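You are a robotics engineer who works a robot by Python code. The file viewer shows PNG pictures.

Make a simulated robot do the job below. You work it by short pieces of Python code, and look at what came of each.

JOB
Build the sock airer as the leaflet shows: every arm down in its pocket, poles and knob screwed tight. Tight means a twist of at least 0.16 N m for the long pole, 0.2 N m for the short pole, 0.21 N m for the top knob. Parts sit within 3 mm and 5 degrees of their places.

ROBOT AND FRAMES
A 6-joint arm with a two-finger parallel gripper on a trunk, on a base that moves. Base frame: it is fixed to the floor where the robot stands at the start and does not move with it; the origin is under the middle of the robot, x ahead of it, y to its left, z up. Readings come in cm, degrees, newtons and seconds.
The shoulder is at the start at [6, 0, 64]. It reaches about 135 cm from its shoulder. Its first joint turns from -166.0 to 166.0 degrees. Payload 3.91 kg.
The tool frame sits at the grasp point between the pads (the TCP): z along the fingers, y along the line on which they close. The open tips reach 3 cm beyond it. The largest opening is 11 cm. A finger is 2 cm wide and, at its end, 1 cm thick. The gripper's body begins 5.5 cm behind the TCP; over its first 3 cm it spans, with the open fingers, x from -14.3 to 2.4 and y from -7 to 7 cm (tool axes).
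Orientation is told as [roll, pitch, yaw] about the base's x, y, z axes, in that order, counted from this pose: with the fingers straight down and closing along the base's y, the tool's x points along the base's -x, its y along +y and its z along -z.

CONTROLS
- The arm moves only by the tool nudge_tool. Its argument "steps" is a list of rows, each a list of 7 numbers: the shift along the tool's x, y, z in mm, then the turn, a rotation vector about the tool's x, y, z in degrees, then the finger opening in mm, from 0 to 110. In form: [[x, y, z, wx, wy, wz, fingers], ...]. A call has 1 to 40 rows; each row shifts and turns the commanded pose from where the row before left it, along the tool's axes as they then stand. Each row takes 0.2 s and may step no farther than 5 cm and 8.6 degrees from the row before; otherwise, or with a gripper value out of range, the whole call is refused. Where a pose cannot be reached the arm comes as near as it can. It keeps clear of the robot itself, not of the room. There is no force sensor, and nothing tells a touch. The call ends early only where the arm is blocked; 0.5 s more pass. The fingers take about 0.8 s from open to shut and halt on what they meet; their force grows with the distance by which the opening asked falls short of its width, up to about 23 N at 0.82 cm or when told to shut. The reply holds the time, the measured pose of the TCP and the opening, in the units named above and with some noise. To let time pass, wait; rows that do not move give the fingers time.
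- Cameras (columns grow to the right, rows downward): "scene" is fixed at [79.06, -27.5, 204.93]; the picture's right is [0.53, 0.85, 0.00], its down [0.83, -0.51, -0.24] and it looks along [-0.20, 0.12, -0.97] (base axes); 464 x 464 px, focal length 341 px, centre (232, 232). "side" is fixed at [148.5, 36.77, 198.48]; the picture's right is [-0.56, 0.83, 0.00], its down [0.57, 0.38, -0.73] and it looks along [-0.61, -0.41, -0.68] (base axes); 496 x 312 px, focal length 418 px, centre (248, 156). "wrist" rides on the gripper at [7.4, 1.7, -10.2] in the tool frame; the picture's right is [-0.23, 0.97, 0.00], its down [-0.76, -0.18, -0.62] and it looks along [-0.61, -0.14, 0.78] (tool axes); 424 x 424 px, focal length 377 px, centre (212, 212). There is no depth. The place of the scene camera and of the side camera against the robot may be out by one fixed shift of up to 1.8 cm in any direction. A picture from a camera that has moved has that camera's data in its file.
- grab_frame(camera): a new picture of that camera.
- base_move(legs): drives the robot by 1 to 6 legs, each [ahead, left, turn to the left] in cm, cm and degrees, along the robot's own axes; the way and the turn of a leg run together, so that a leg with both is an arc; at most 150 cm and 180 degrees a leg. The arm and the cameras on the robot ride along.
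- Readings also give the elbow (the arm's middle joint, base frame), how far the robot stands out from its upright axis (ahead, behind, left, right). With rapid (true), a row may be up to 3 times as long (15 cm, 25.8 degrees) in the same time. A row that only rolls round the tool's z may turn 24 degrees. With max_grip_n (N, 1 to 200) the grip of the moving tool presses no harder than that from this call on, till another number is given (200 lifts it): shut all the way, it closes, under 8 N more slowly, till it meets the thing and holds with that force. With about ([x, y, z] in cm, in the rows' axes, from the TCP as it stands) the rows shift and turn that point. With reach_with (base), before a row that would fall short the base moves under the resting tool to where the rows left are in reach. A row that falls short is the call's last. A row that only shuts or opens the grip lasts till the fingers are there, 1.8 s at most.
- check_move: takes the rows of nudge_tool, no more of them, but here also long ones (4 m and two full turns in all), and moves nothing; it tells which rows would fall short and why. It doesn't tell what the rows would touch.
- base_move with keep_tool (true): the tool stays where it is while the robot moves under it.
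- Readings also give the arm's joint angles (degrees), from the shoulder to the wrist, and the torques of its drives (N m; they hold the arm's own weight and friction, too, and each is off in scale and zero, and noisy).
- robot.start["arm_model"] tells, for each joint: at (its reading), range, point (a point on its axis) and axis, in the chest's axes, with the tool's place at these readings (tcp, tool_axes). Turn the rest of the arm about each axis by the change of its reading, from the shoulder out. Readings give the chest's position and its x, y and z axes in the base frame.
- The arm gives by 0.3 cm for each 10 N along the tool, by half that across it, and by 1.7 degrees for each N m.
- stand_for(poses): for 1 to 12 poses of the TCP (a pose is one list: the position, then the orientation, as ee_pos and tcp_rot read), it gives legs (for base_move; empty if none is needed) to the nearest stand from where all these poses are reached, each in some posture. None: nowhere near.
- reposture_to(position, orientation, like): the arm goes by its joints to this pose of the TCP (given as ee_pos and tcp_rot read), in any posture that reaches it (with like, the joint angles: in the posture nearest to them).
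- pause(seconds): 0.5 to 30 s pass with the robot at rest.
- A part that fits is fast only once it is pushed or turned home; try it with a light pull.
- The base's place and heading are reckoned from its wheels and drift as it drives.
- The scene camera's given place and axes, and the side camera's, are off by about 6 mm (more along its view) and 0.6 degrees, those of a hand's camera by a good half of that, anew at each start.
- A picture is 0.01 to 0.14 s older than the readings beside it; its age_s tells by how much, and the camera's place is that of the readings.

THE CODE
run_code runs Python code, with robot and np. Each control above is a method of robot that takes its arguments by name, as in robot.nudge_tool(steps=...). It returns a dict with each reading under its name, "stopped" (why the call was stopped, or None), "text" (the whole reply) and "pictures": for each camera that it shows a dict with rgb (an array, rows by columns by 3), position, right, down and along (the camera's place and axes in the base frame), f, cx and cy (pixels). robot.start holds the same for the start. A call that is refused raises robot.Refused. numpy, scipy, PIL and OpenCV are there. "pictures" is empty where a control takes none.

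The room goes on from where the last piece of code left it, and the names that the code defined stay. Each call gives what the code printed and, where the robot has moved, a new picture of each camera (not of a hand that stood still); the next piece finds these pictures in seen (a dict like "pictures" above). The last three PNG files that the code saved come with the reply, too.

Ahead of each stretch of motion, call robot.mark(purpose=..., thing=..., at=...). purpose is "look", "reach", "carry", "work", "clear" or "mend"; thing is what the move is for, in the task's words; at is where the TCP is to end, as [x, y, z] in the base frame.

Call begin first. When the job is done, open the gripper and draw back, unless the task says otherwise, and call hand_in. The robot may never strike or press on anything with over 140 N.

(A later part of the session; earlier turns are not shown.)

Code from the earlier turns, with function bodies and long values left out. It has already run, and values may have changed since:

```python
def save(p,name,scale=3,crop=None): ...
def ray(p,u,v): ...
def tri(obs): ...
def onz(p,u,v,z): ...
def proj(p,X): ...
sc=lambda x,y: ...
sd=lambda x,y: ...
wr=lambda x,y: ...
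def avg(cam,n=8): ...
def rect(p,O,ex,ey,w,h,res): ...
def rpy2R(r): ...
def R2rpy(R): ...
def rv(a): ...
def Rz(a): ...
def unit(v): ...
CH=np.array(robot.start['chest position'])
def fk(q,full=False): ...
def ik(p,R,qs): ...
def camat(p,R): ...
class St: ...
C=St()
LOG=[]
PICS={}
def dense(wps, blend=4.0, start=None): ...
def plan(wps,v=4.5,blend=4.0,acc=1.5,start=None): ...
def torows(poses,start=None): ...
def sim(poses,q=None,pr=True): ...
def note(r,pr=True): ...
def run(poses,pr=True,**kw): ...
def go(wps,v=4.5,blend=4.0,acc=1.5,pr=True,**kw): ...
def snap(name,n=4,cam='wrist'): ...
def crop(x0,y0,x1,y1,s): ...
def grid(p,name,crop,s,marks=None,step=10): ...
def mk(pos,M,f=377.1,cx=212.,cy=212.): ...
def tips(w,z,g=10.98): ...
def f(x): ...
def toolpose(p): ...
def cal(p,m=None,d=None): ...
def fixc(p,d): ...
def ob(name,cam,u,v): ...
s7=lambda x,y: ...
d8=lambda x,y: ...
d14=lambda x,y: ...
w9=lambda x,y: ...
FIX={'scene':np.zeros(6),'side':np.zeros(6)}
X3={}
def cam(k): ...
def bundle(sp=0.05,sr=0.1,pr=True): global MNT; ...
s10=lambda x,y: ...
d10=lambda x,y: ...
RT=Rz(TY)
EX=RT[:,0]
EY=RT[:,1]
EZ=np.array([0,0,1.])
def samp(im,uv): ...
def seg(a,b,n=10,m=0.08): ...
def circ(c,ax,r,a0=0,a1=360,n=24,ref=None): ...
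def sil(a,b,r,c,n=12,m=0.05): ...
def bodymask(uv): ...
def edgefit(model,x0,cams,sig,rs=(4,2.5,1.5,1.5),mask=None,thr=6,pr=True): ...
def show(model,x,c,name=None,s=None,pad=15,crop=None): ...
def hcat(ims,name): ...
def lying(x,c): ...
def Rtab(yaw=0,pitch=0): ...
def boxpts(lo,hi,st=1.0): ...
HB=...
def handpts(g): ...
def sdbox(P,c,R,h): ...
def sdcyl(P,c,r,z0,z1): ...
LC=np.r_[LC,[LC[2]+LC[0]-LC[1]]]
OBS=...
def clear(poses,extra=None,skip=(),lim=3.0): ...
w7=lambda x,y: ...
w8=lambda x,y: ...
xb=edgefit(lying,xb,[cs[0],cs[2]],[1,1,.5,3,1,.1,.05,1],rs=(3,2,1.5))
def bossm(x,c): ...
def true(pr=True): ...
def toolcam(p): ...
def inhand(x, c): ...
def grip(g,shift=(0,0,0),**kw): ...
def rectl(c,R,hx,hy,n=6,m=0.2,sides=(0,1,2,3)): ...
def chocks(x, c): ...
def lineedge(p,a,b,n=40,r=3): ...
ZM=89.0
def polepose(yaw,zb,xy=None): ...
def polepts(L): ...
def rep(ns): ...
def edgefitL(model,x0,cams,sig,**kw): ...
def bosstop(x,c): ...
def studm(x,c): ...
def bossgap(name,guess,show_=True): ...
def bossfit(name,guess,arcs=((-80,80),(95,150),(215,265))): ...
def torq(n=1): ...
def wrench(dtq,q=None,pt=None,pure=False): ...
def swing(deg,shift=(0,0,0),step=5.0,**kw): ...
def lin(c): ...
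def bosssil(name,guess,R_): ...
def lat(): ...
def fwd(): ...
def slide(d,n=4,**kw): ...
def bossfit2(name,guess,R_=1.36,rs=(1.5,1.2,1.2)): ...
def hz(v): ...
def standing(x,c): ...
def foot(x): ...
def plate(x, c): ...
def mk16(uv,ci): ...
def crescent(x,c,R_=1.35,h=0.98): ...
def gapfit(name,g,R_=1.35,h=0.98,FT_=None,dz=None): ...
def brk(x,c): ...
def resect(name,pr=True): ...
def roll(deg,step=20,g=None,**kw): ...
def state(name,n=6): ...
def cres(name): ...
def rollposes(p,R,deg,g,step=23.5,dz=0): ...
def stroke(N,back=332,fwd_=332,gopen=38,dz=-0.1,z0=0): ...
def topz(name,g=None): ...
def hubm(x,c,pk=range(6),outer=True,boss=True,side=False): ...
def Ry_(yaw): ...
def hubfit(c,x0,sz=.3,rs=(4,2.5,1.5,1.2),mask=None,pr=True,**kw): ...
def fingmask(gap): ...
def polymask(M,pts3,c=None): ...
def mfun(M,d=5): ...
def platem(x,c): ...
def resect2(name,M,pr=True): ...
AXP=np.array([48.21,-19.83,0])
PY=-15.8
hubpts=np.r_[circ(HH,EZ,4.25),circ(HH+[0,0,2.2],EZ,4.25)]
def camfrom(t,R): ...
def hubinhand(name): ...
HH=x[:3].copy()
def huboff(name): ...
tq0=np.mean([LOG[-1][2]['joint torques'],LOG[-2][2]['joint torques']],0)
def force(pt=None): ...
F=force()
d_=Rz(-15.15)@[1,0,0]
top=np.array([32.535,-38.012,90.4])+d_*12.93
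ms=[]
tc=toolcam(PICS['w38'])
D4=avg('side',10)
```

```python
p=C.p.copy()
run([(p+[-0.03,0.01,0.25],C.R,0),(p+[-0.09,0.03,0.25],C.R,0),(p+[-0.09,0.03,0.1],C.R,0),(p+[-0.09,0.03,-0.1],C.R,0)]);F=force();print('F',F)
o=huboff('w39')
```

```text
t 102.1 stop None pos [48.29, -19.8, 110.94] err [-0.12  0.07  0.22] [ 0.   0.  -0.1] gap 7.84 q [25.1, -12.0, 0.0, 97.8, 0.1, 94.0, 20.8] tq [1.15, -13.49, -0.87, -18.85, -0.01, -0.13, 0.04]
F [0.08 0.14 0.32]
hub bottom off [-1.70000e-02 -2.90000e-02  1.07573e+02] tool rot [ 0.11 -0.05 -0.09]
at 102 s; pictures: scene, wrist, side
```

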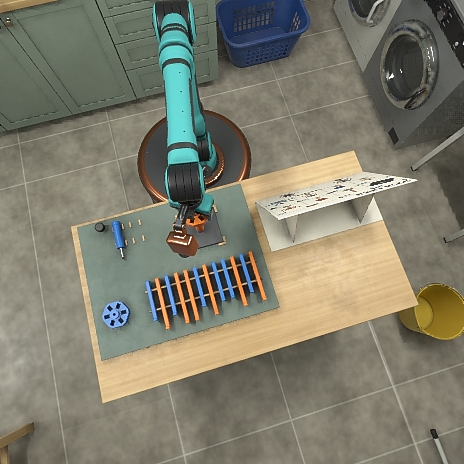

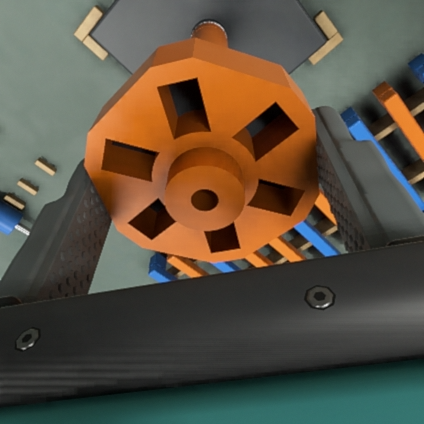

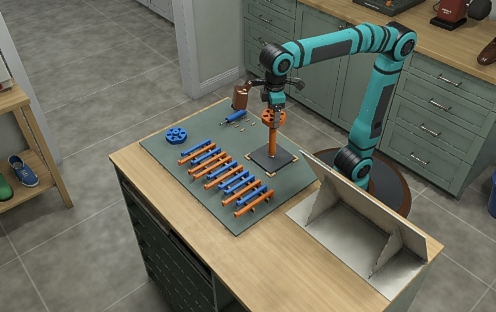

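```python
go([(C.p+[0,0,-3.2],C.R,0)],v=0.7,acc=0.3);print('F',force())
o=huboff('w40');x=hubinhand('w40')
```

```text
t 103.8 stop None pos [48.43, -19.7, 107.81] err [0.02 0.17 0.29] [-0.14  0.   -0.1 ] gap 7.84 q [25.0, -12.3, 0.0, 101.3, 0.0, 90.8, 20.8] tq [-0.27, -11.88, -1.08, -15.39, -0.05, -0.09, 0.05]
F [ 0.3  -0.01  6.02]
hub bottom off [ 4.40000e-02 -1.60000e-02  1.04444e+02] tool rot [-0.05 -0.02 -0.09]
fit [-5.400e-02 -2.500e-02  1.251e+00 -5.100e-02 -1.000e-03  1.400e-02] n 191 medres 0.1 inl 0.94
at 104 s; pictures: scene, wrist, side
```

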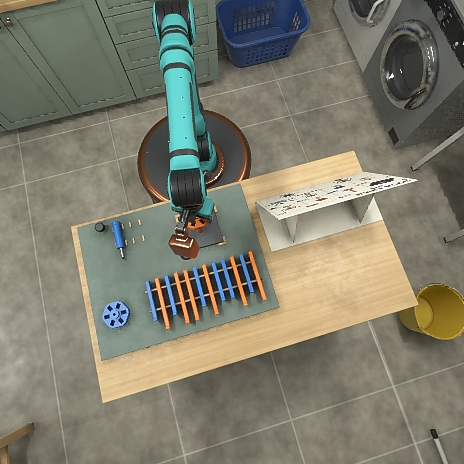

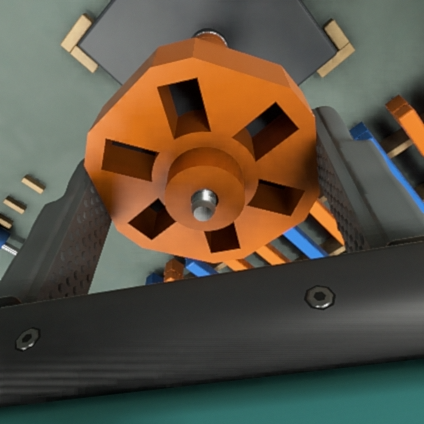

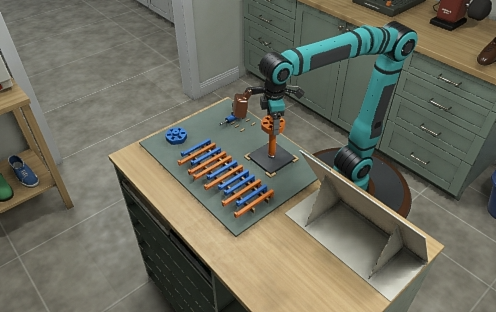

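```python
# arm frame: origin top near edge centre, x along bar, z up
def armlines(L,w=1.13,parts=('top','lip')):
    h=w/2;out=[]
    if 'top' in parts: out+=[seg([0.3,h,0],[L-1,h,0],14,0),seg([0.3,-h,0],[L-1,-h,0],14,0),seg([0,-h,0],[0,h,0],4,.25)]
    return out
c1=cam('w1')
near={1:(79.7,165.2),2:(107,166.1),3:(134.3,166.7),4:(161.6,167.4),5:(188.4,168.3),6:(215.4,168.9),7:(242.3,169.5),8:(269.1,170.3),9:(295.7,170.9),10:(322.2,171.6),11:(348.3,172.3)}
lipb={0:(72.8,241.2),1:(100.5,258.8),2:(119.6,241.9),3:(144.8,259.6),4:(167,259.9),5:(188.9,243.3),6:(211,261),7:(234.6,244.2),8:(257.6,244.9),10:(302.7,245.8)}
lipe={0:(72.3,248.3),1:(100.1,265.7),2:(119.3,249.6),3:(144.8,266.6),4:(167,267),5:(188.8,251),6:(211,267.7),7:(234.6,251.7),8:(257.6,252.2),10:(303,253.6)}
ZA=92.3;rel=lambda X:((np.asarray(X)-AXP)@RT).round(2)
for i in range(12):
    print(i,rel(onz(c1,*near[i],ZA)) if i in near else None,rel(onz(c1,*lipb[i],ZA)) if i in lipb else None,rel(onz(c1,*lipe[i],ZA+0.6)) if i in lipe else None)
print('a0',rel(onz(cam('w0'),307,226.4,ZA)))
for k in('knob','bhub','btip','matnr','matfr','matfl','cr','cr4'): print(k,rel(X3[k]))
print('bpole',rel(xb[:3]),'shoulder',rel(CH),'leaf',rel(LC))
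# forearm / wrist size check on side+scene pictures
S4=avg('scene',4);D4=avg('side',4)
p,R,pts_,axs=fk(C.q,True)
ims=[]
for im,key,cr in((D4,'side',(230,0,420,130)),(S4,'scene',(130,20,260,270))):
    c=fixc(im,FIX[key]);m=[proj(c,l) for l in sil(pts_[3],pts_[5],4.5,c)]+[proj(c,circ(pts_[5]+axs[5]*s_,axs[5],4.5)) for s_ in(-5,5)]+[(proj(c,l),(255,0,0)) for l in sil(C.t-C.tR[:,2]*11,C.t-C.tR[:,2]*16,3.5,c)]
    ims.append(grid(c,None,cr,5,m,20))
hcat(ims,'a.png')
```

```text
0 None [ 25.14 -21.37  92.3 ] [ 25.93 -21.44  92.9 ]
1 [ 12.55 -18.04  92.3 ] [ 28.61 -18.1   92.3 ] [ 29.42 -18.15  92.9 ]
2 [ 12.58 -14.86  92.3 ] [ 25.08 -14.92  92.3 ] [ 25.99 -14.96  92.9 ]
3 [ 12.56 -11.67  92.3 ] [ 28.59 -11.71  92.3 ] [ 29.43 -11.7   92.9 ]
4 [12.56 -8.46 92.3 ] [28.56 -8.5  92.3 ] [29.42 -8.48 92.9 ]
5 [12.58 -5.3  92.3 ] [25.06 -5.3  92.3 ] [25.98 -5.3  92.9 ]
6 [12.57 -2.11 92.3 ] [28.6 -2.1 92.3] [29.38 -2.07 92.9 ]
7 [12.55  1.08 92.3 ] [25.05  1.09 92.3 ] [25.93  1.12 92.9 ]
8 [12.56  4.28 92.3 ] [25.09  4.33 92.3 ] [25.94  4.36 92.9 ]
9 [12.55  7.46 92.3 ] None None
10 [12.55 10.64 92.3 ] [25.08 10.69 92.3 ] [26.03 10.8  92.9 ]
11 [12.55 13.79 92.3 ] None None
a0 [ 12.54 -21.36  92.3 ]
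knob [ -9.87 -32.95  91.43]
bhub [ 20.28 -33.49  92.44]
btip [  2.82 -27.64  90.58]
matnr [-12.77 -41.23  88.53]
matfr [ 32.88 -41.31  88.7 ]
matfl [32.72 18.34 89.11]
cr [ -1.48 -19.4   89.65]
cr4 [ -9.4  -19.4   89.65]
bpole [-10.4  -27.58  90.35] shoulder [-45.87   8.12  63.93] leaf [[ 10.03  21.67 114.39]
 [  9.78  63.33 114.15]
 [ -4.98  63.38  88.03]
 [ -4.73  21.72  88.27]]
at 104 s; pictures: a.png
```

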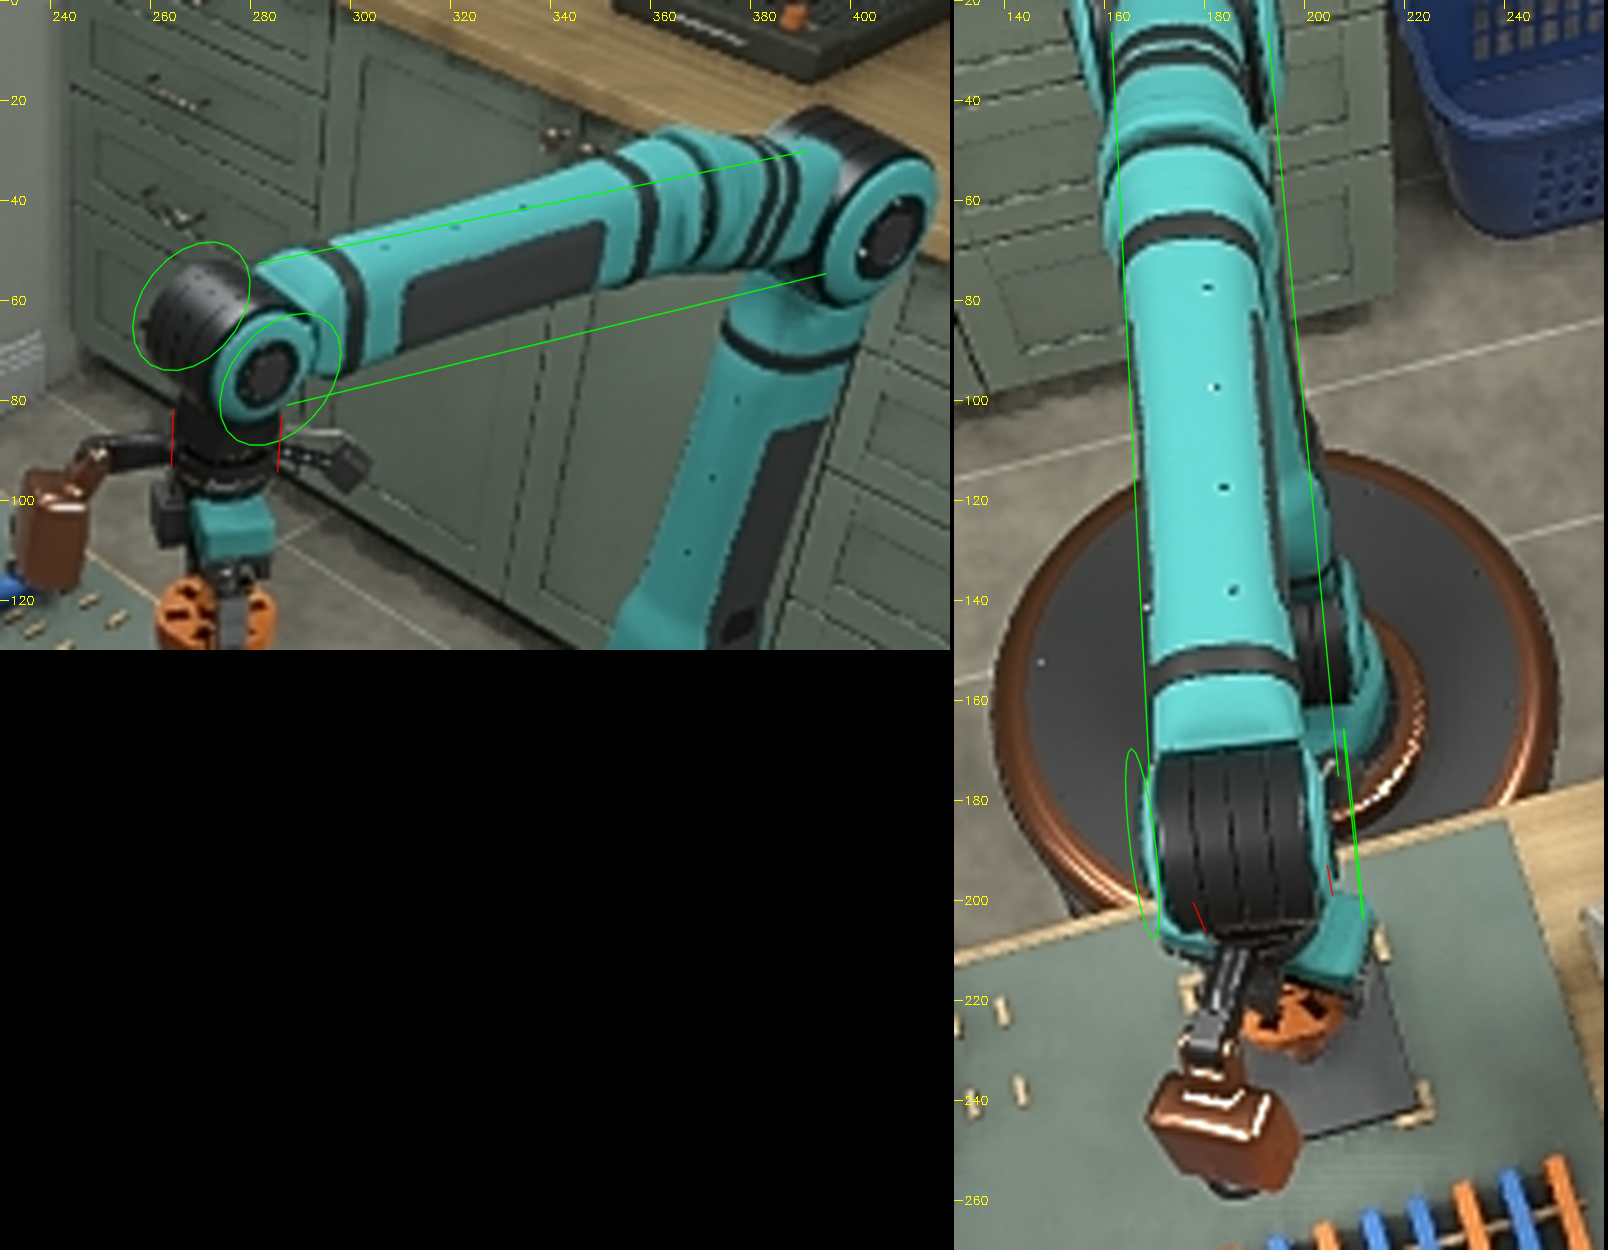

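```python
def T_(x,y,z): return AXP+EX*x+EY*y+EZ*z
HB['cam']=np.r_[boxpts([5.9,0.2,-12.7],[9.2,3.3,-9.5]),boxpts([3,0.3,-13],[7,2,-11.5])]
HB['wrist']=np.r_[np.concatenate([circ([0,0,z],EZ,3.4,0,330,12) for z in(-10.5,-12.5,-14.5,-16.5)]),np.concatenate([circ([0,0,-20.5+z],EZ,np.sqrt(5.3**2-z*z),0,330,12) for z in(-3.5,0,3.5)])]
HB['box']=np.r_[boxpts([-14.3,-3.8,-13],[-8.5,4.6,-5.5]),boxpts([-11,-1.2,-15.5],[-3,1.2,-12.5])]
OBS['hub1']=lambda P:sdcyl(P,AXP,4.2,104.4,106.7)
del OBS['rack']
def armobs(o,R,L):
    o=np.array(o,float)
    return lambda P:np.minimum(np.minimum(sdbox(P,o+R@[L/2,0,-0.57],R,np.array([L/2,0.57,0.57])),sdbox(P,o+R@[0.8,0,-2.05],R,np.array([0.8,0.6,0.9]))),sdbox(P,o+R@[L-0.3,0,0.3],R,np.array([0.3,0.57,0.3])))
BL=[0,2,5,7,8,10];LEN=[13.4 if i in BL else 16.9 for i in range(12)]
ARM={i:(T_(12.56,-21.28+3.19*i,ZA),RT.copy()) for i in range(12)}
for i in range(12): OBS['a%d'%i]=armobs(*ARM[i],LEN[i])
print('rails',rel(onz(c1,178,182.5,91.15)),rel(onz(c1,178,186.5,91.15)),rel(onz(c1,178,221,91.15)),rel(onz(c1,178,224.3,91.15)),rel(onz(cam('w0'),291,238,91.15)))
def clear(poses,extra=None,skip=(),lim=2.0,Q=None):
    best={}
    for n,(p,R,g) in enumerate(poses):
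        H={k:v@R.T+p for k,v in handpts(g).items()}
        if extra is not None: H['held']=extra@R.T+p
        rad={}
        if Q is not None:
            pts_=fk(Q[n],True)[2];H['fore']=seg(pts_[3],pts_[5],30,0);rad['fore']=4.3
        for hn,Pw in H.items():
            for on,fn in OBS.items():
                if on in skip: continue
                d=fn(Pw).min()-rad.get(hn,0)
                if d<best.get((hn,on),(lim,))[0]: best[(hn,on)]=(round(float(d),2),n)
    print('clear',best);return best
def chk(a,extra=None,skip=(),lim=2.0,g=None,i0=0,i1=None):
    ok,Q=sim(a);b=[(p,R,g_ if g is None else g) for p,R,g_ in a];clear(b[i0:i1],extra,skip,lim,Q[i0:i1]);assert ok;return a
SG=2.1;GZ=2.0   # grip station along the bar; depth of the bar's top in the tool
FA=np.diag([-1.,1,-1])
def grasppose(o,R): Rt=R@FA;return o+R@[SG,0,GZ],Rt
robot.mark(purpose='clear',thing='orange hub',at=(C.p+[0,0,5]).round(1).tolist())
run([(C.p+[0,0,0.1],C.R,100)]);true();snap('w41',6)
c=resect2('w41',polymask(fingmask(10),hubpts));h,m=hubfit(c,np.r_[AXP[:2],106.67,PY-30])
pg,Rg=grasppose(*ARM[10])
a=chk(plan([(C.p+[0,0,5.8],C.R,100),(T_(17,7,112),Rtab(-8),50),(pg+EX*1.2+[0,0,8],Rg,24),(pg+[0,0,1.9],Rg,22)],blend=[2.5,6,4]))
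```

```text
rails [15.51 -6.67 91.15] [16.14 -6.69 91.15] [21.97 -6.82 91.15] [22.58 -6.84 91.15] [ 15.9  -22.92  91.15]
t 104.5 stop None pos [48.35, -19.65, 107.73] err [-0.06  0.22  0.11] [-0.14  0.    0.3 ] gap 10.08 q [25.0, -12.4, 0.0, 101.5, 0.0, 90.7, 20.4] tq [0.67, -13.34, -0.86, -19.49, -0.01, 0.03, 0.03]
true [ 48.37 -19.74 107.84] true-cmd [-0.04  0.13  0.22] [ 0.03 -0.04  0.4 ]
fit [0.19  0.01  0.047 7.34 ] n 24 medres 0.13 inl 1.0
fit [ 48.234 -19.864 106.664 -45.978] n 194 medres 0.1 inl 0.93
sim 12 ok True min [ 12.8 -11.8   0.   83.4  -0.   78.4   2.3] max [ 25.1   3.1   0.  100.1  -0.   96.2  20.6] end [ 12.8   1.5   0.  100.1  -0.   78.4   2.3] maxstep 4.700000000000003
clear {('fing', 'hub1'): (0.69, 0), ('fing', 'a9'): (0.99, 11), ('fing', 'a10'): (1.04, 11), ('fing', 'a11'): (0.99, 11)}
at 105 s; pictures: scene, wrist, side
```

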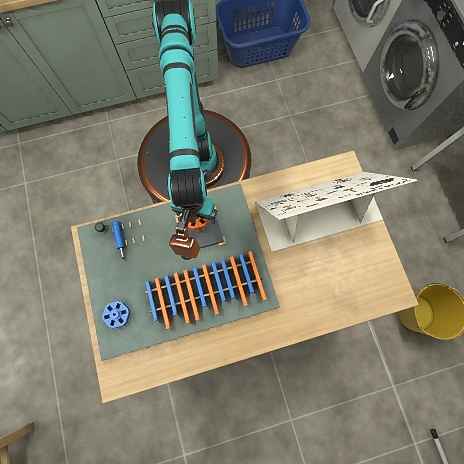

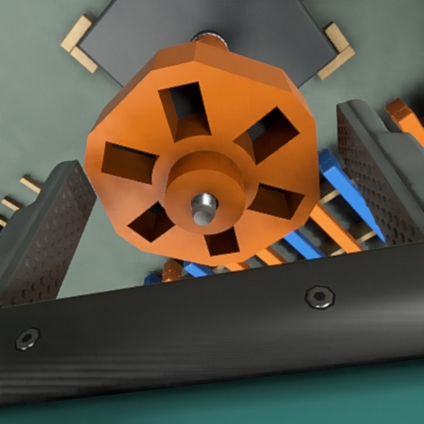

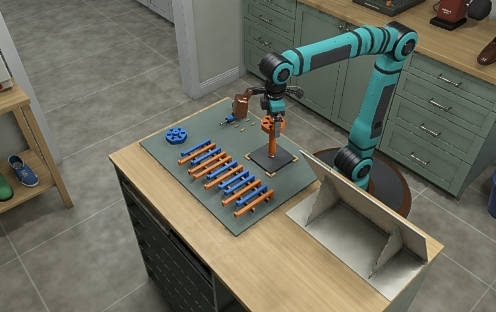

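```python
SG=1.85
pg,Rg=grasppose(*ARM[10])
a=chk(plan([(C.p+[0,0,5.8],C.R,100),(T_(17,7,112),Rtab(-8),50),(pg+EX*1.2+[0,0,8],Rg,24),(pg+[0,0,1.9],Rg,22)],blend=[2.5,6,4]))
robot.mark(purpose='reach',thing='blue arm',at=pg.round(1).tolist())
run(a);true();snap('w42',8);save(PICS['w42'],'a.png',3,(0,0,424,310))
```

```text
sim 12 ok True min [ 12.8 -11.8   0.   83.5  -0.   78.4   2.3] max [ 25.1   3.    0.  100.3  -0.   96.2  20.6] end [ 12.8   1.2   0.  100.3  -0.   78.4   2.3] maxstep 4.799999999999997
clear {('fing', 'hub1'): (0.69, 0), ('fing', 'a9'): (0.99, 11), ('fing', 'a10'): (1.04, 11), ('fing', 'a11'): (0.99, 11)}
t 107.4 stop None pos [64.71, -13.19, 96.36] err [-0.18  0.14  0.16] [ 0.29 -0.08  0.  ] gap 2.32 q [12.8, 0.6, 0.0, 100.6, 0.2, 78.6, 2.4] tq [-0.7, -26.94, -1.06, -18.29, 0.14, -0.1, 0.14]
true [ 64.61 -13.3   96.3 ] true-cmd [-0.28  0.03  0.1 ] [ 0.14  0.15 -0.18]
at 107 s; pictures: scene, wrist, side, a.png
```

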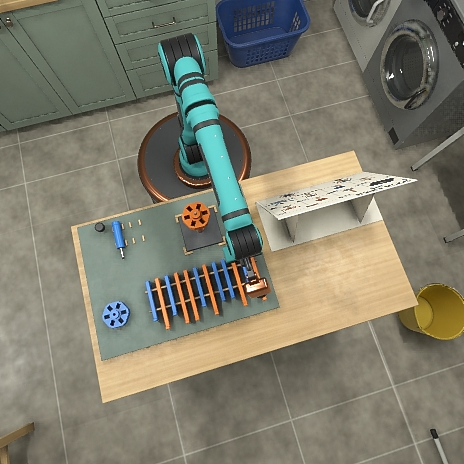

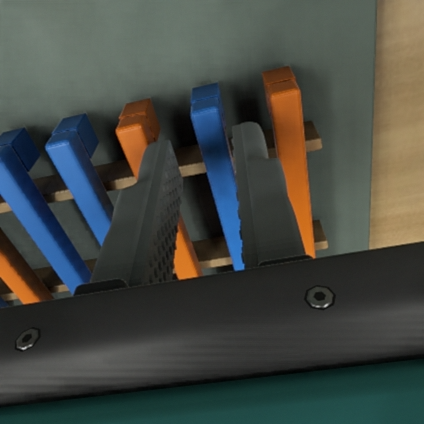

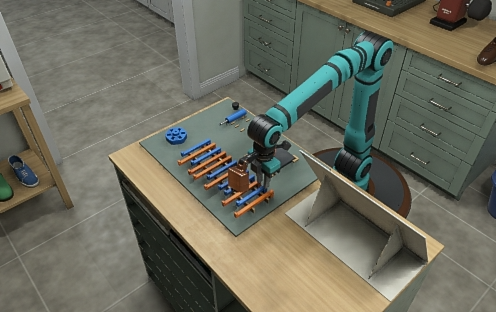

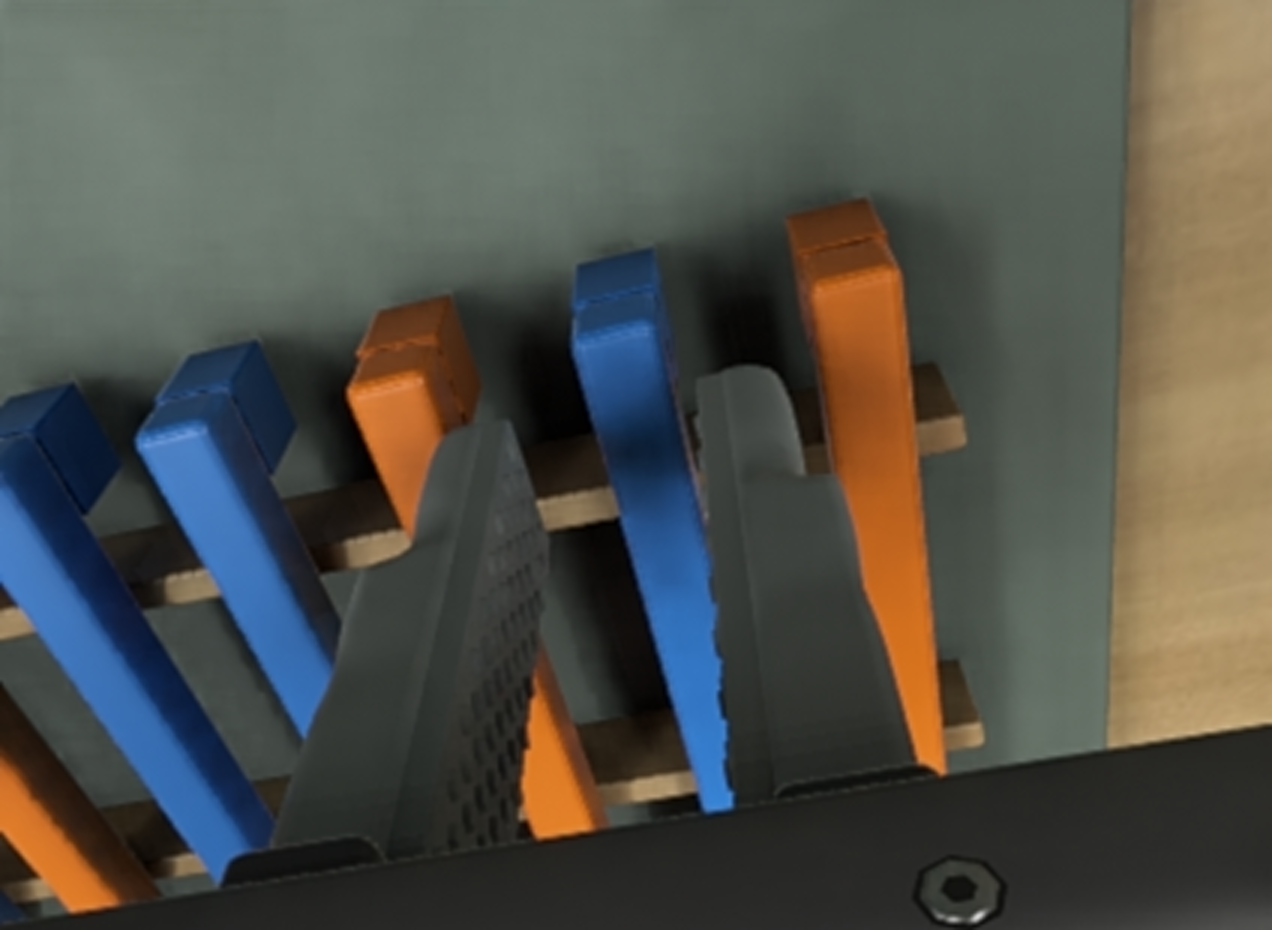

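```python
AD=dict(w=1.13,h=1.15,wp=1.2,lp=1.62,H=2.95,x0=0.0,bv=0.04)
def arm3(o,R,c,D=None,bar=(0.5,9),side=None,pegonly=False):
    D=D or AD;cy=((c['position']-o)@R)[1] if side is None else side
    w,h,wp,lp,H,x0,bv=[D[k] for k in('w','h','wp','lp','H','x0','bv')];sg=1 if cy>0 else -1;out=[]
    out.append(seg([x0,-wp/2,-H],[x0,wp/2,-H],7,.15))
    out.append(seg([x0,-sg*wp/2,-H],[x0,-sg*wp/2,-h],6,.12))
    if abs(cy)>1.2:
        out.append(seg([x0,sg*wp/2,-H],[x0+lp,sg*wp/2,-H],5,.15))
        if abs(cy)>3: out.append(seg([x0+lp,sg*wp/2,-H],[x0+lp,sg*wp/2,-h-.5],4,.15))
    if not pegonly:
        out.append(seg([bar[0],-sg*(w/2-bv*0.5),-bv],[bar[1],-sg*(w/2-bv*0.5),-bv],14,0))
        out.append(seg([max(bar[0],2.0),sg*(w/2-bv*0.5),-h+bv],[bar[1],sg*(w/2-bv*0.5),-h+bv],12,0))
    return [o+l@R.T for l in out]
c=cal(PICS['w42']);M=fingmask(2.3)
def rackm(x,c):
    D=dict(AD,w=x[4],wp=x[5],lp=x[6],H=x[7]);out=[]
    for i in(7,8,9,10,11): out+=arm3(ARM[i][0]+x[:3],Rz(x[3])@RT,c,D,side=((c['position']-ARM[i][0])@RT)[1].round(0)+0.1 if i<10 else (2 if i==10 else -1.5))
    return out
xr=edgefitL(rackm,[0,0,0,0,1.13,1.2,1.62,2.95],[c],[.3,.3,.3,.3,.1,.1,.2,.2],rs=(5,3,2,1.5),mask=mfun(M),thr=0.5)
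show(rackm,xr,c,'a.png',s=4,crop=(0,50,340,280))
```

```text
fit [ 0.235  0.121 -0.101 -0.114  1.156  1.174  1.576  2.697] n 152 medres 0.18 inl 0.91
at 107 s; pictures: a.png
```

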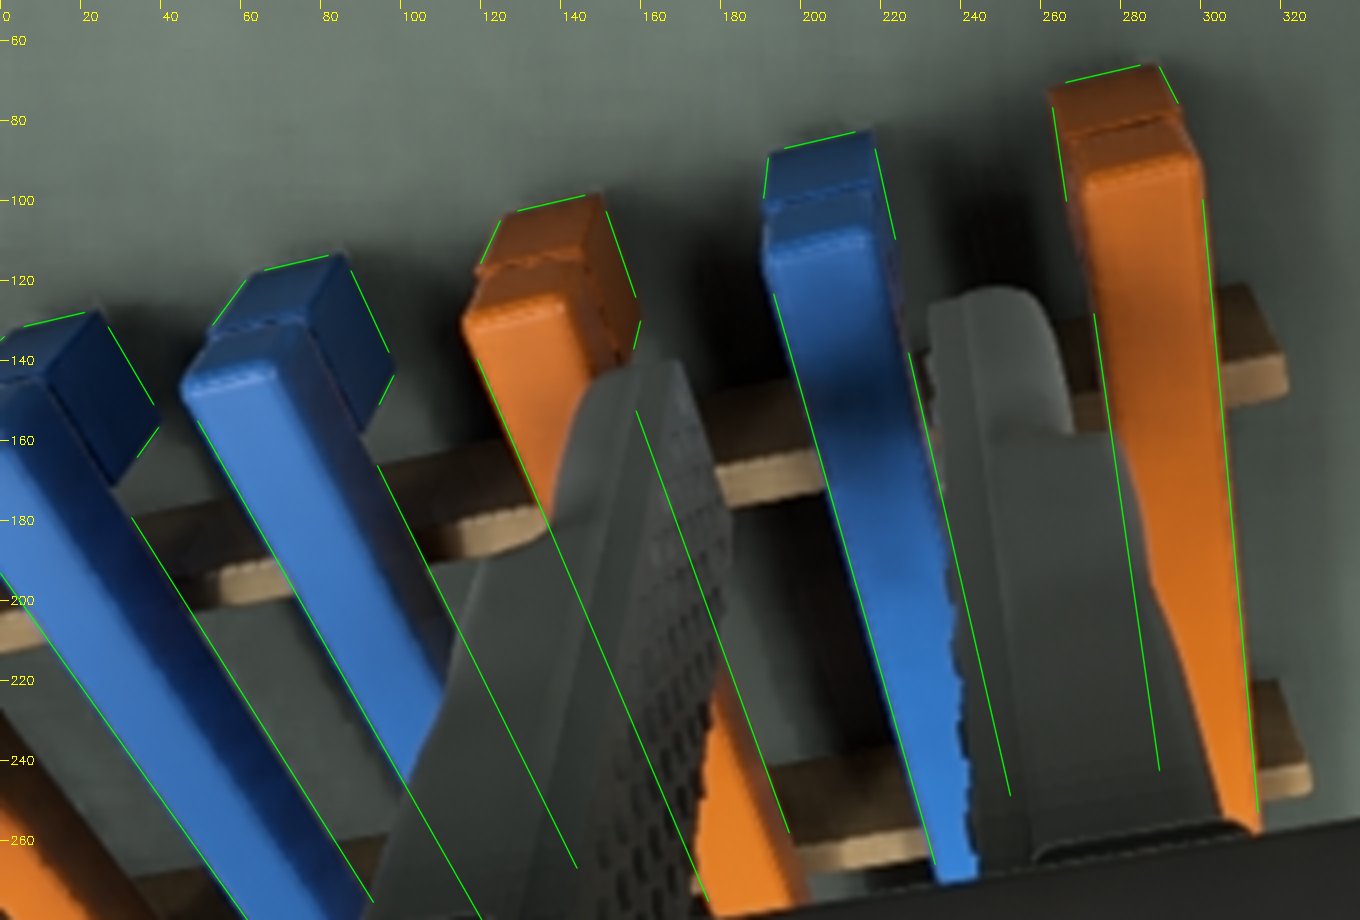

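```python
def sidem(x,c):
    out=[]
    H,h,wp,lp=x[3:7]
    for i in(7,8,9):
        o=ARM[i][0]+x[:3];Ls=[seg([0,-.45,-H],[0,.45,-H],6,0),seg([0,wp/2,-H],[0,wp/2,-h],6,.15),seg([0,-wp/2,-H],[lp,-wp/2,-H],6,.15),seg([lp,-wp/2,-H],[lp,-wp/2,-h],6,.15),seg([0,-.45,-h],[0,.45,-h],6,0),seg([0.3,wp/2-.03,-.03],[2,wp/2-.03,-.03],6,0),seg([0,wp/2,-h],[0,wp/2,0],5,.2)]
        if i==7: Ls.append(seg([2,-wp/2,-h],[2.8,-wp/2,-h],4,0))
        out+=[o+l@RT.T for l in Ls]
    return out
ims=[]
for k in('w9','w11'):
    c=cal(PICS[k]);xs_=edgefitL(sidem,[0,0,0.2,2.9,1.15,1.2,1.6],[c],[.3,.3,.3,.2,.2,.1,.2],rs=(5,3,2,1.5),thr=0.3);ims.append(show(sidem,xs_,c,None,s=6,crop=(0,35,145,125)))
hcat(ims,'a.png')
```

```text
fit [0.381 0.069 0.021 2.729 1.163 1.223 1.606] n 119 medres 0.11 inl 0.86
fit [-0.082  0.301  0.154  2.861  1.151  1.055  1.769] n 104 medres 0.15 inl 0.84
at 107 s; pictures: a.png
```

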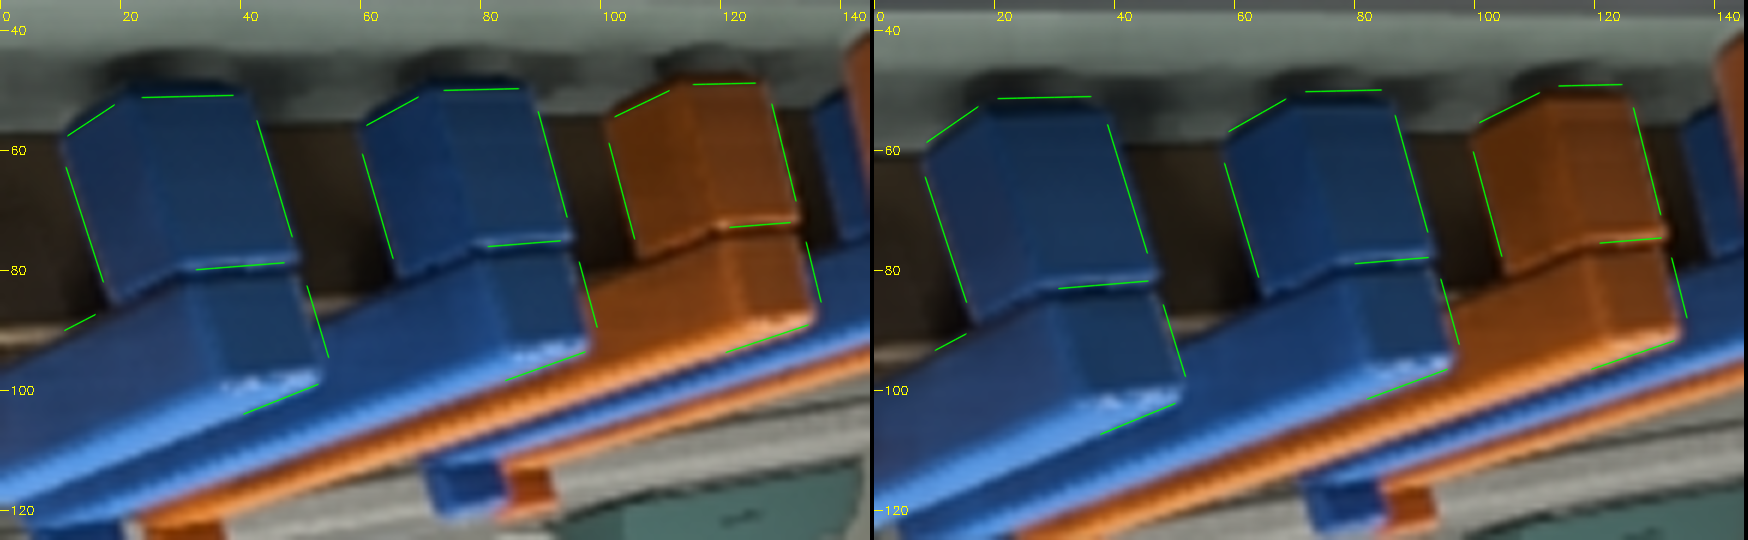

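```python
AD.update(w=1.18,h=1.17,wp=1.19,lp=1.6,H=2.93)
def armfit(name,o,R,gap,extra=(),sig=(.3,.3,.15,.5),rs=(6,4,2,1.5),pr=True):
    # fit one arm (plus neighbours sharing the shift); returns its origin in the tool frame
    c=cal(PICS[name]);items=[(o,R)]+list(extra)
    sides=[((c['position']-a)@b)[1] for a,b in items]
    def m(x,c):
        out=[]
        for (a,b),s_ in zip(items,sides): out+=arm3(a+x[:3],Rz(x[3])@b,c,side=s_)
        return out
    x=edgefitL(m,[0,0,0,0],[c],sig,rs=rs,mask=mfun(fingmask(gap)),thr=0.5,pr=pr)
    return c['R'].T@(o+x[:3]-c['t']),x,m,c
def heldfit(name,g=None,pr=True):
    tc=toolcam(PICS[name])
    def m(x,c): return arm3(x[:3],rv([0,x[3],x[4]])@FA,c,bar=(0.2,1.0),side=1.9)[:4]+[x[:3]+(rv([0,x[3],x[4]])@FA@l.T).T for l in(seg([0,-.45,-AD['h']],[0,.45,-AD['h']],6,0),)]
    x=edgefitL(m,np.r_[[SG,0,GZ] if g is None else g,0,0],[tc],[.3,.1,.1,.3,.1],rs=(4,2.5,1.5,1.5),mask=mfun(fingmask(1.15),2),thr=0.3,pr=pr)
    return x,m,tc
ot,x,m,c=armfit('w42',*ARM[10],2.3,[ARM[i] for i in(7,8,9,11)]);print('in tool',ot)
d=c['R']@(ot-[SG,0,GZ]);print(d)
run([(C.p+hz(d)+[0,0,d[2]*0.3],C.R,22),(C.p+hz(d)+[0,0,d[2]*0.75],C.R,22),(C.p+d,C.R,22),(C.p+d,C.R,0)])
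true();snap('w43',8)
ot,x,m,c=armfit('w43',*ARM[9],1.15,[ARM[i] for i in(7,8,11)]);ot10=ot+c['R'].T@(ARM[10][0]-ARM[9][0]);print('by neighbours',ot10)
x,m,tc=heldfit('w43',ot10);show(m,x,tc,'a.png',s=9,crop=(140,70,260,200))
```

```text
fit [0.265 0.092 0.02  0.223] n 144 medres 0.34 inl 0.67
in tool [1.32851622 0.19425483 3.98888345]
[ 0.54909987  0.05487178 -1.99017991]
t 108.9 stop None pos [65.3, -12.94, 94.27] err [-0.14  0.34  0.06] [ 0.32  0.02 -0.  ] gap 1.1 q [12.4, 1.5, 0.0, 101.8, 0.2, 76.7, 2.7] tq [0.14, -27.38, -1.13, -18.72, 0.03, -0.28, 0.05]
true [ 65.17 -12.95  94.31] true-cmd [-0.27  0.33  0.1 ] [ 0.25  0.32 -0.11]
fit [0.141 0.14  0.064 0.548] n 94 medres 0.33 inl 0.8
by neighbours [ 1.91163581 -0.28228448  1.9549972 ]
fit [ 1.883 -0.27   1.934  0.09  -0.007] n 18 medres 0.26 inl 0.61
at 109 s; pictures: scene, wrist, side, a.png
```

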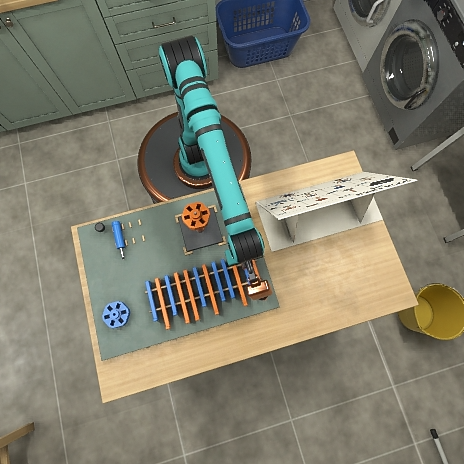

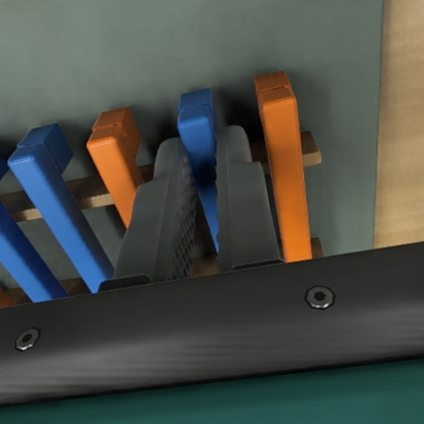

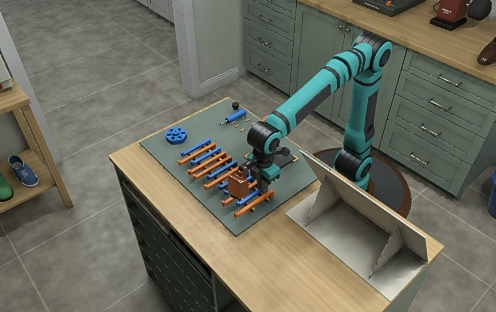

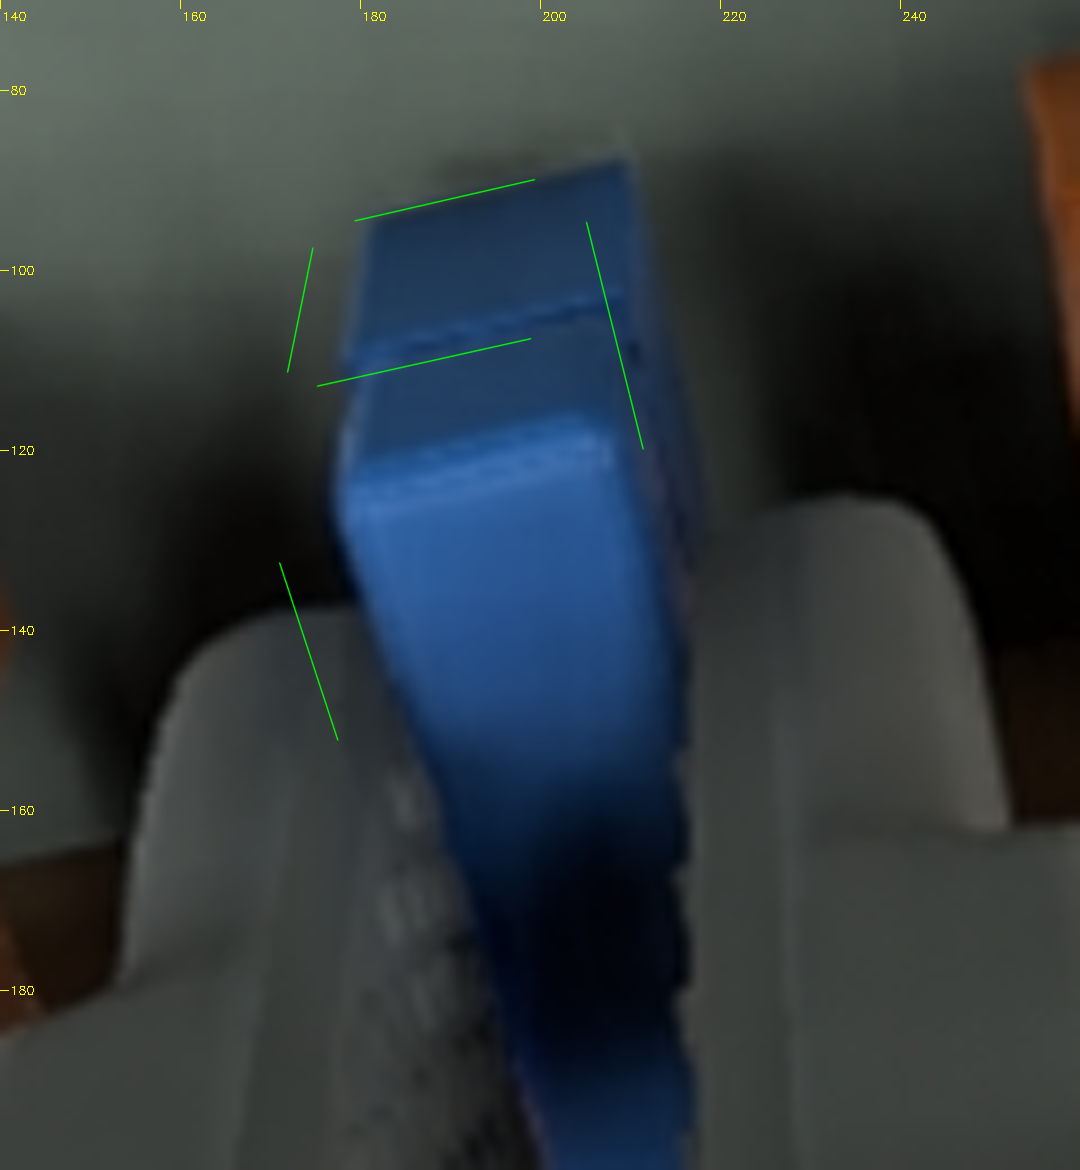

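```python
AD.update(H=2.72)
def heldm(x,c):
    R=rv([0,x[3],x[4]])@FA;w,h,wp,lp,H=[AD[k] for k in('w','h','wp','lp','H')]
    Ls=[seg([0,-wp/2,-H],[0,wp/2,-H],9,.15),seg([0,-wp/2+.03,-H],[0,-wp/2+.03,-h],7,.12),seg([0.03,wp/2,-H],[1.3,wp/2,-H],6,.1),seg([0.1,-w/2+.03,-.05],[1.4,-w/2+.03,-.05],7,0),seg([0.03,-w/2+.03,-h],[0.03,-w/2+.03,0],4,.2)]
    return [x[:3]+l@R.T for l in Ls]
def heldfit(name,g=None,pr=True,sz=0.1):
    tc=toolcam(PICS[name]);g=np.array([SG,0,GZ] if g is None else g,float);g[1]=0
    x=edgefitL(heldm,np.r_[g,0,0],[tc],[.3,.1,sz,.3,.1],rs=(5,3,2,1.5),thr=0.3,pr=pr)
    return x,heldm,tc
ot,x,m,c=armfit('w43',*ARM[9],1.15,[ARM[i] for i in(7,8,11)]);ot10=ot+c['R'].T@(ARM[10][0]-ARM[9][0]);print('by neighbours',ot10)
x,m,tc=heldfit('w43',ot10);show(m,x,tc,'a.png',s=9,crop=(140,70,260,200))
PA=8.7
SLOT={k:(T_(x_,y_,ZM+0.05+2.9*np.cos(np.radians(PA))+1.5*np.sin(np.radians(PA))),RT@rv([0,PA,0])) for k,(x_,y_) in {10:(-1,-38.8),8:(-1,-35.9),7:(-1,-33),5:(12.6,-27.9),2:(12.6,-25.0)}.items()}
print(ZM,SLOT[10][0])
def heldpts(o,L): return o+np.r_[boxpts([0,-.6,-1.17],[L,.6,0],1.5),boxpts([0,-.6,-2.9],[1.6,.6,-1.2],2),boxpts([L-.6,-.6,0],[L,.6,.6],2)]@FA
def stageplan(i,ot):
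    o,Ra=SLOT[i];Rn=Ra@FA;pn=o-Rn@ot
    up_=C.p+[0,0,5.0]+EX*0.5;r0=rel(up_);r1=rel(pn)
    if r1[0]<8: mid=[(T_(r0[0]+0.5,min(r0[1]-3,-12),r0[2]+0.6),C.R,0)]
    else: mid=[]
    wps=[(up_,C.R,0)]+mid+[(pn+[0,0,4.9],Rn,0),(pn,Rn,0)]
    return plan(wps,v=4.5,acc=1.3,blend=[1.6]+[10]*len(mid)+[2.0]),pn
del OBS['a10'];a,pn=stageplan(10,x[:3]);chk(a,heldpts(x[:3],13.4),g=11,i0=1);print(np.array([rel(p) for p,R,g in a]))
```

```text
fit [ 0.111  0.195 -0.004 -0.154] n 108 medres 0.27 inl 0.78
by neighbours [ 1.95455666 -0.23720659  2.02380924]
fit [ 1.818 -0.069  2.336  0.164  0.005] n 33 medres 0.19 inl 0.7
89.0 [ 37.13695243 -57.02983357  92.1435235 ]
sim 17 ok True min [ 12.6   1.9   0.   89.2  -6.   77.7 -42.4] max [ 58.1   9.5   0.  100.3  -0.   88.5   2.5] end [ 58.1   9.5   0.   93.   -6.   84.  -42.1] maxstep 4.100000000000001
clear {('held', 'a11'): (1.96, 0), ('held', 'a9'): (1.74, 1), ('held', 'a8'): (1.86, 2), ('held', 'bhub'): (1.72, 11), ('held', 'table'): (-0.04, 15)}
[[ 15.05  10.82  95.47]
 [ 15.3   10.79  97.96]
 [ 15.48   8.26  99.28]
 [ 15.58   3.88  99.39]
 [ 15.68  -0.49  99.51]
 [ 15.67  -4.84  99.61]
 [ 15.21  -9.07  99.67]
 [ 14.26 -13.19  99.68]
 [ 12.83 -17.19  99.65]
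 [ 10.92 -21.07  99.56]
 [  8.8  -24.9   99.46]
 [  6.68 -28.72  99.35]
 [  4.57 -32.55  99.25]
 [  2.45 -36.38  99.14]
 [  1.2  -38.64  97.87]
 [  1.15 -38.73  95.44]
 [  1.15 -38.73  94.18]]
at 109 s; pictures: a.png
```

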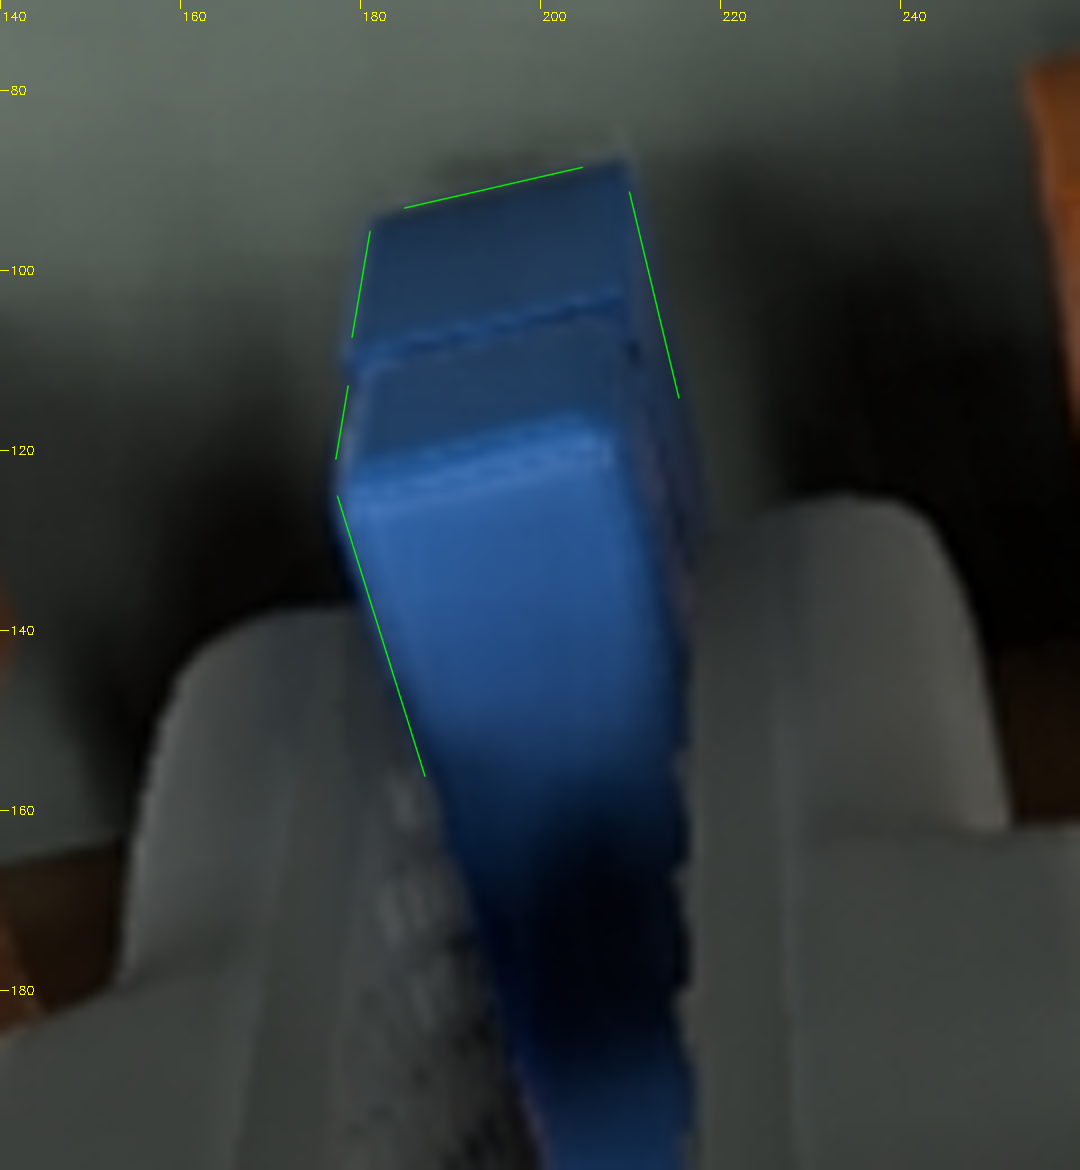

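```python
ZM=89.03
ot=np.array([1.93,0,2.02]);a,pn=stageplan(10,ot)
robot.mark(purpose='carry',thing='blue arm',at=pn.round(1).tolist())
run(a);true();snap('w44',6);save(PICS['w44'],'a.png',3,(0,0,424,310))
D4=avg('side',6);grid(D4,'b.png',(170,85,260,150),14)
```

```text
t 112.8 stop None pos [39.25, -57.55, 94.1] err [-0.02  0.06  0.25] [ 0.16 -0.15 -0.03] gap 1.1 q [58.3, 9.1, 0.0, 93.4, -5.8, 83.9, -42.2] tq [0.98, -35.31, -1.15, -18.02, 0.01, -0.05, 0.01]
true [ 39.15 -57.45  93.93] true-cmd [-0.12  0.16  0.08] [ 0.32  0.02 -0.11]
at 113 s; pictures: scene, wrist, side, a.png, b.png
```

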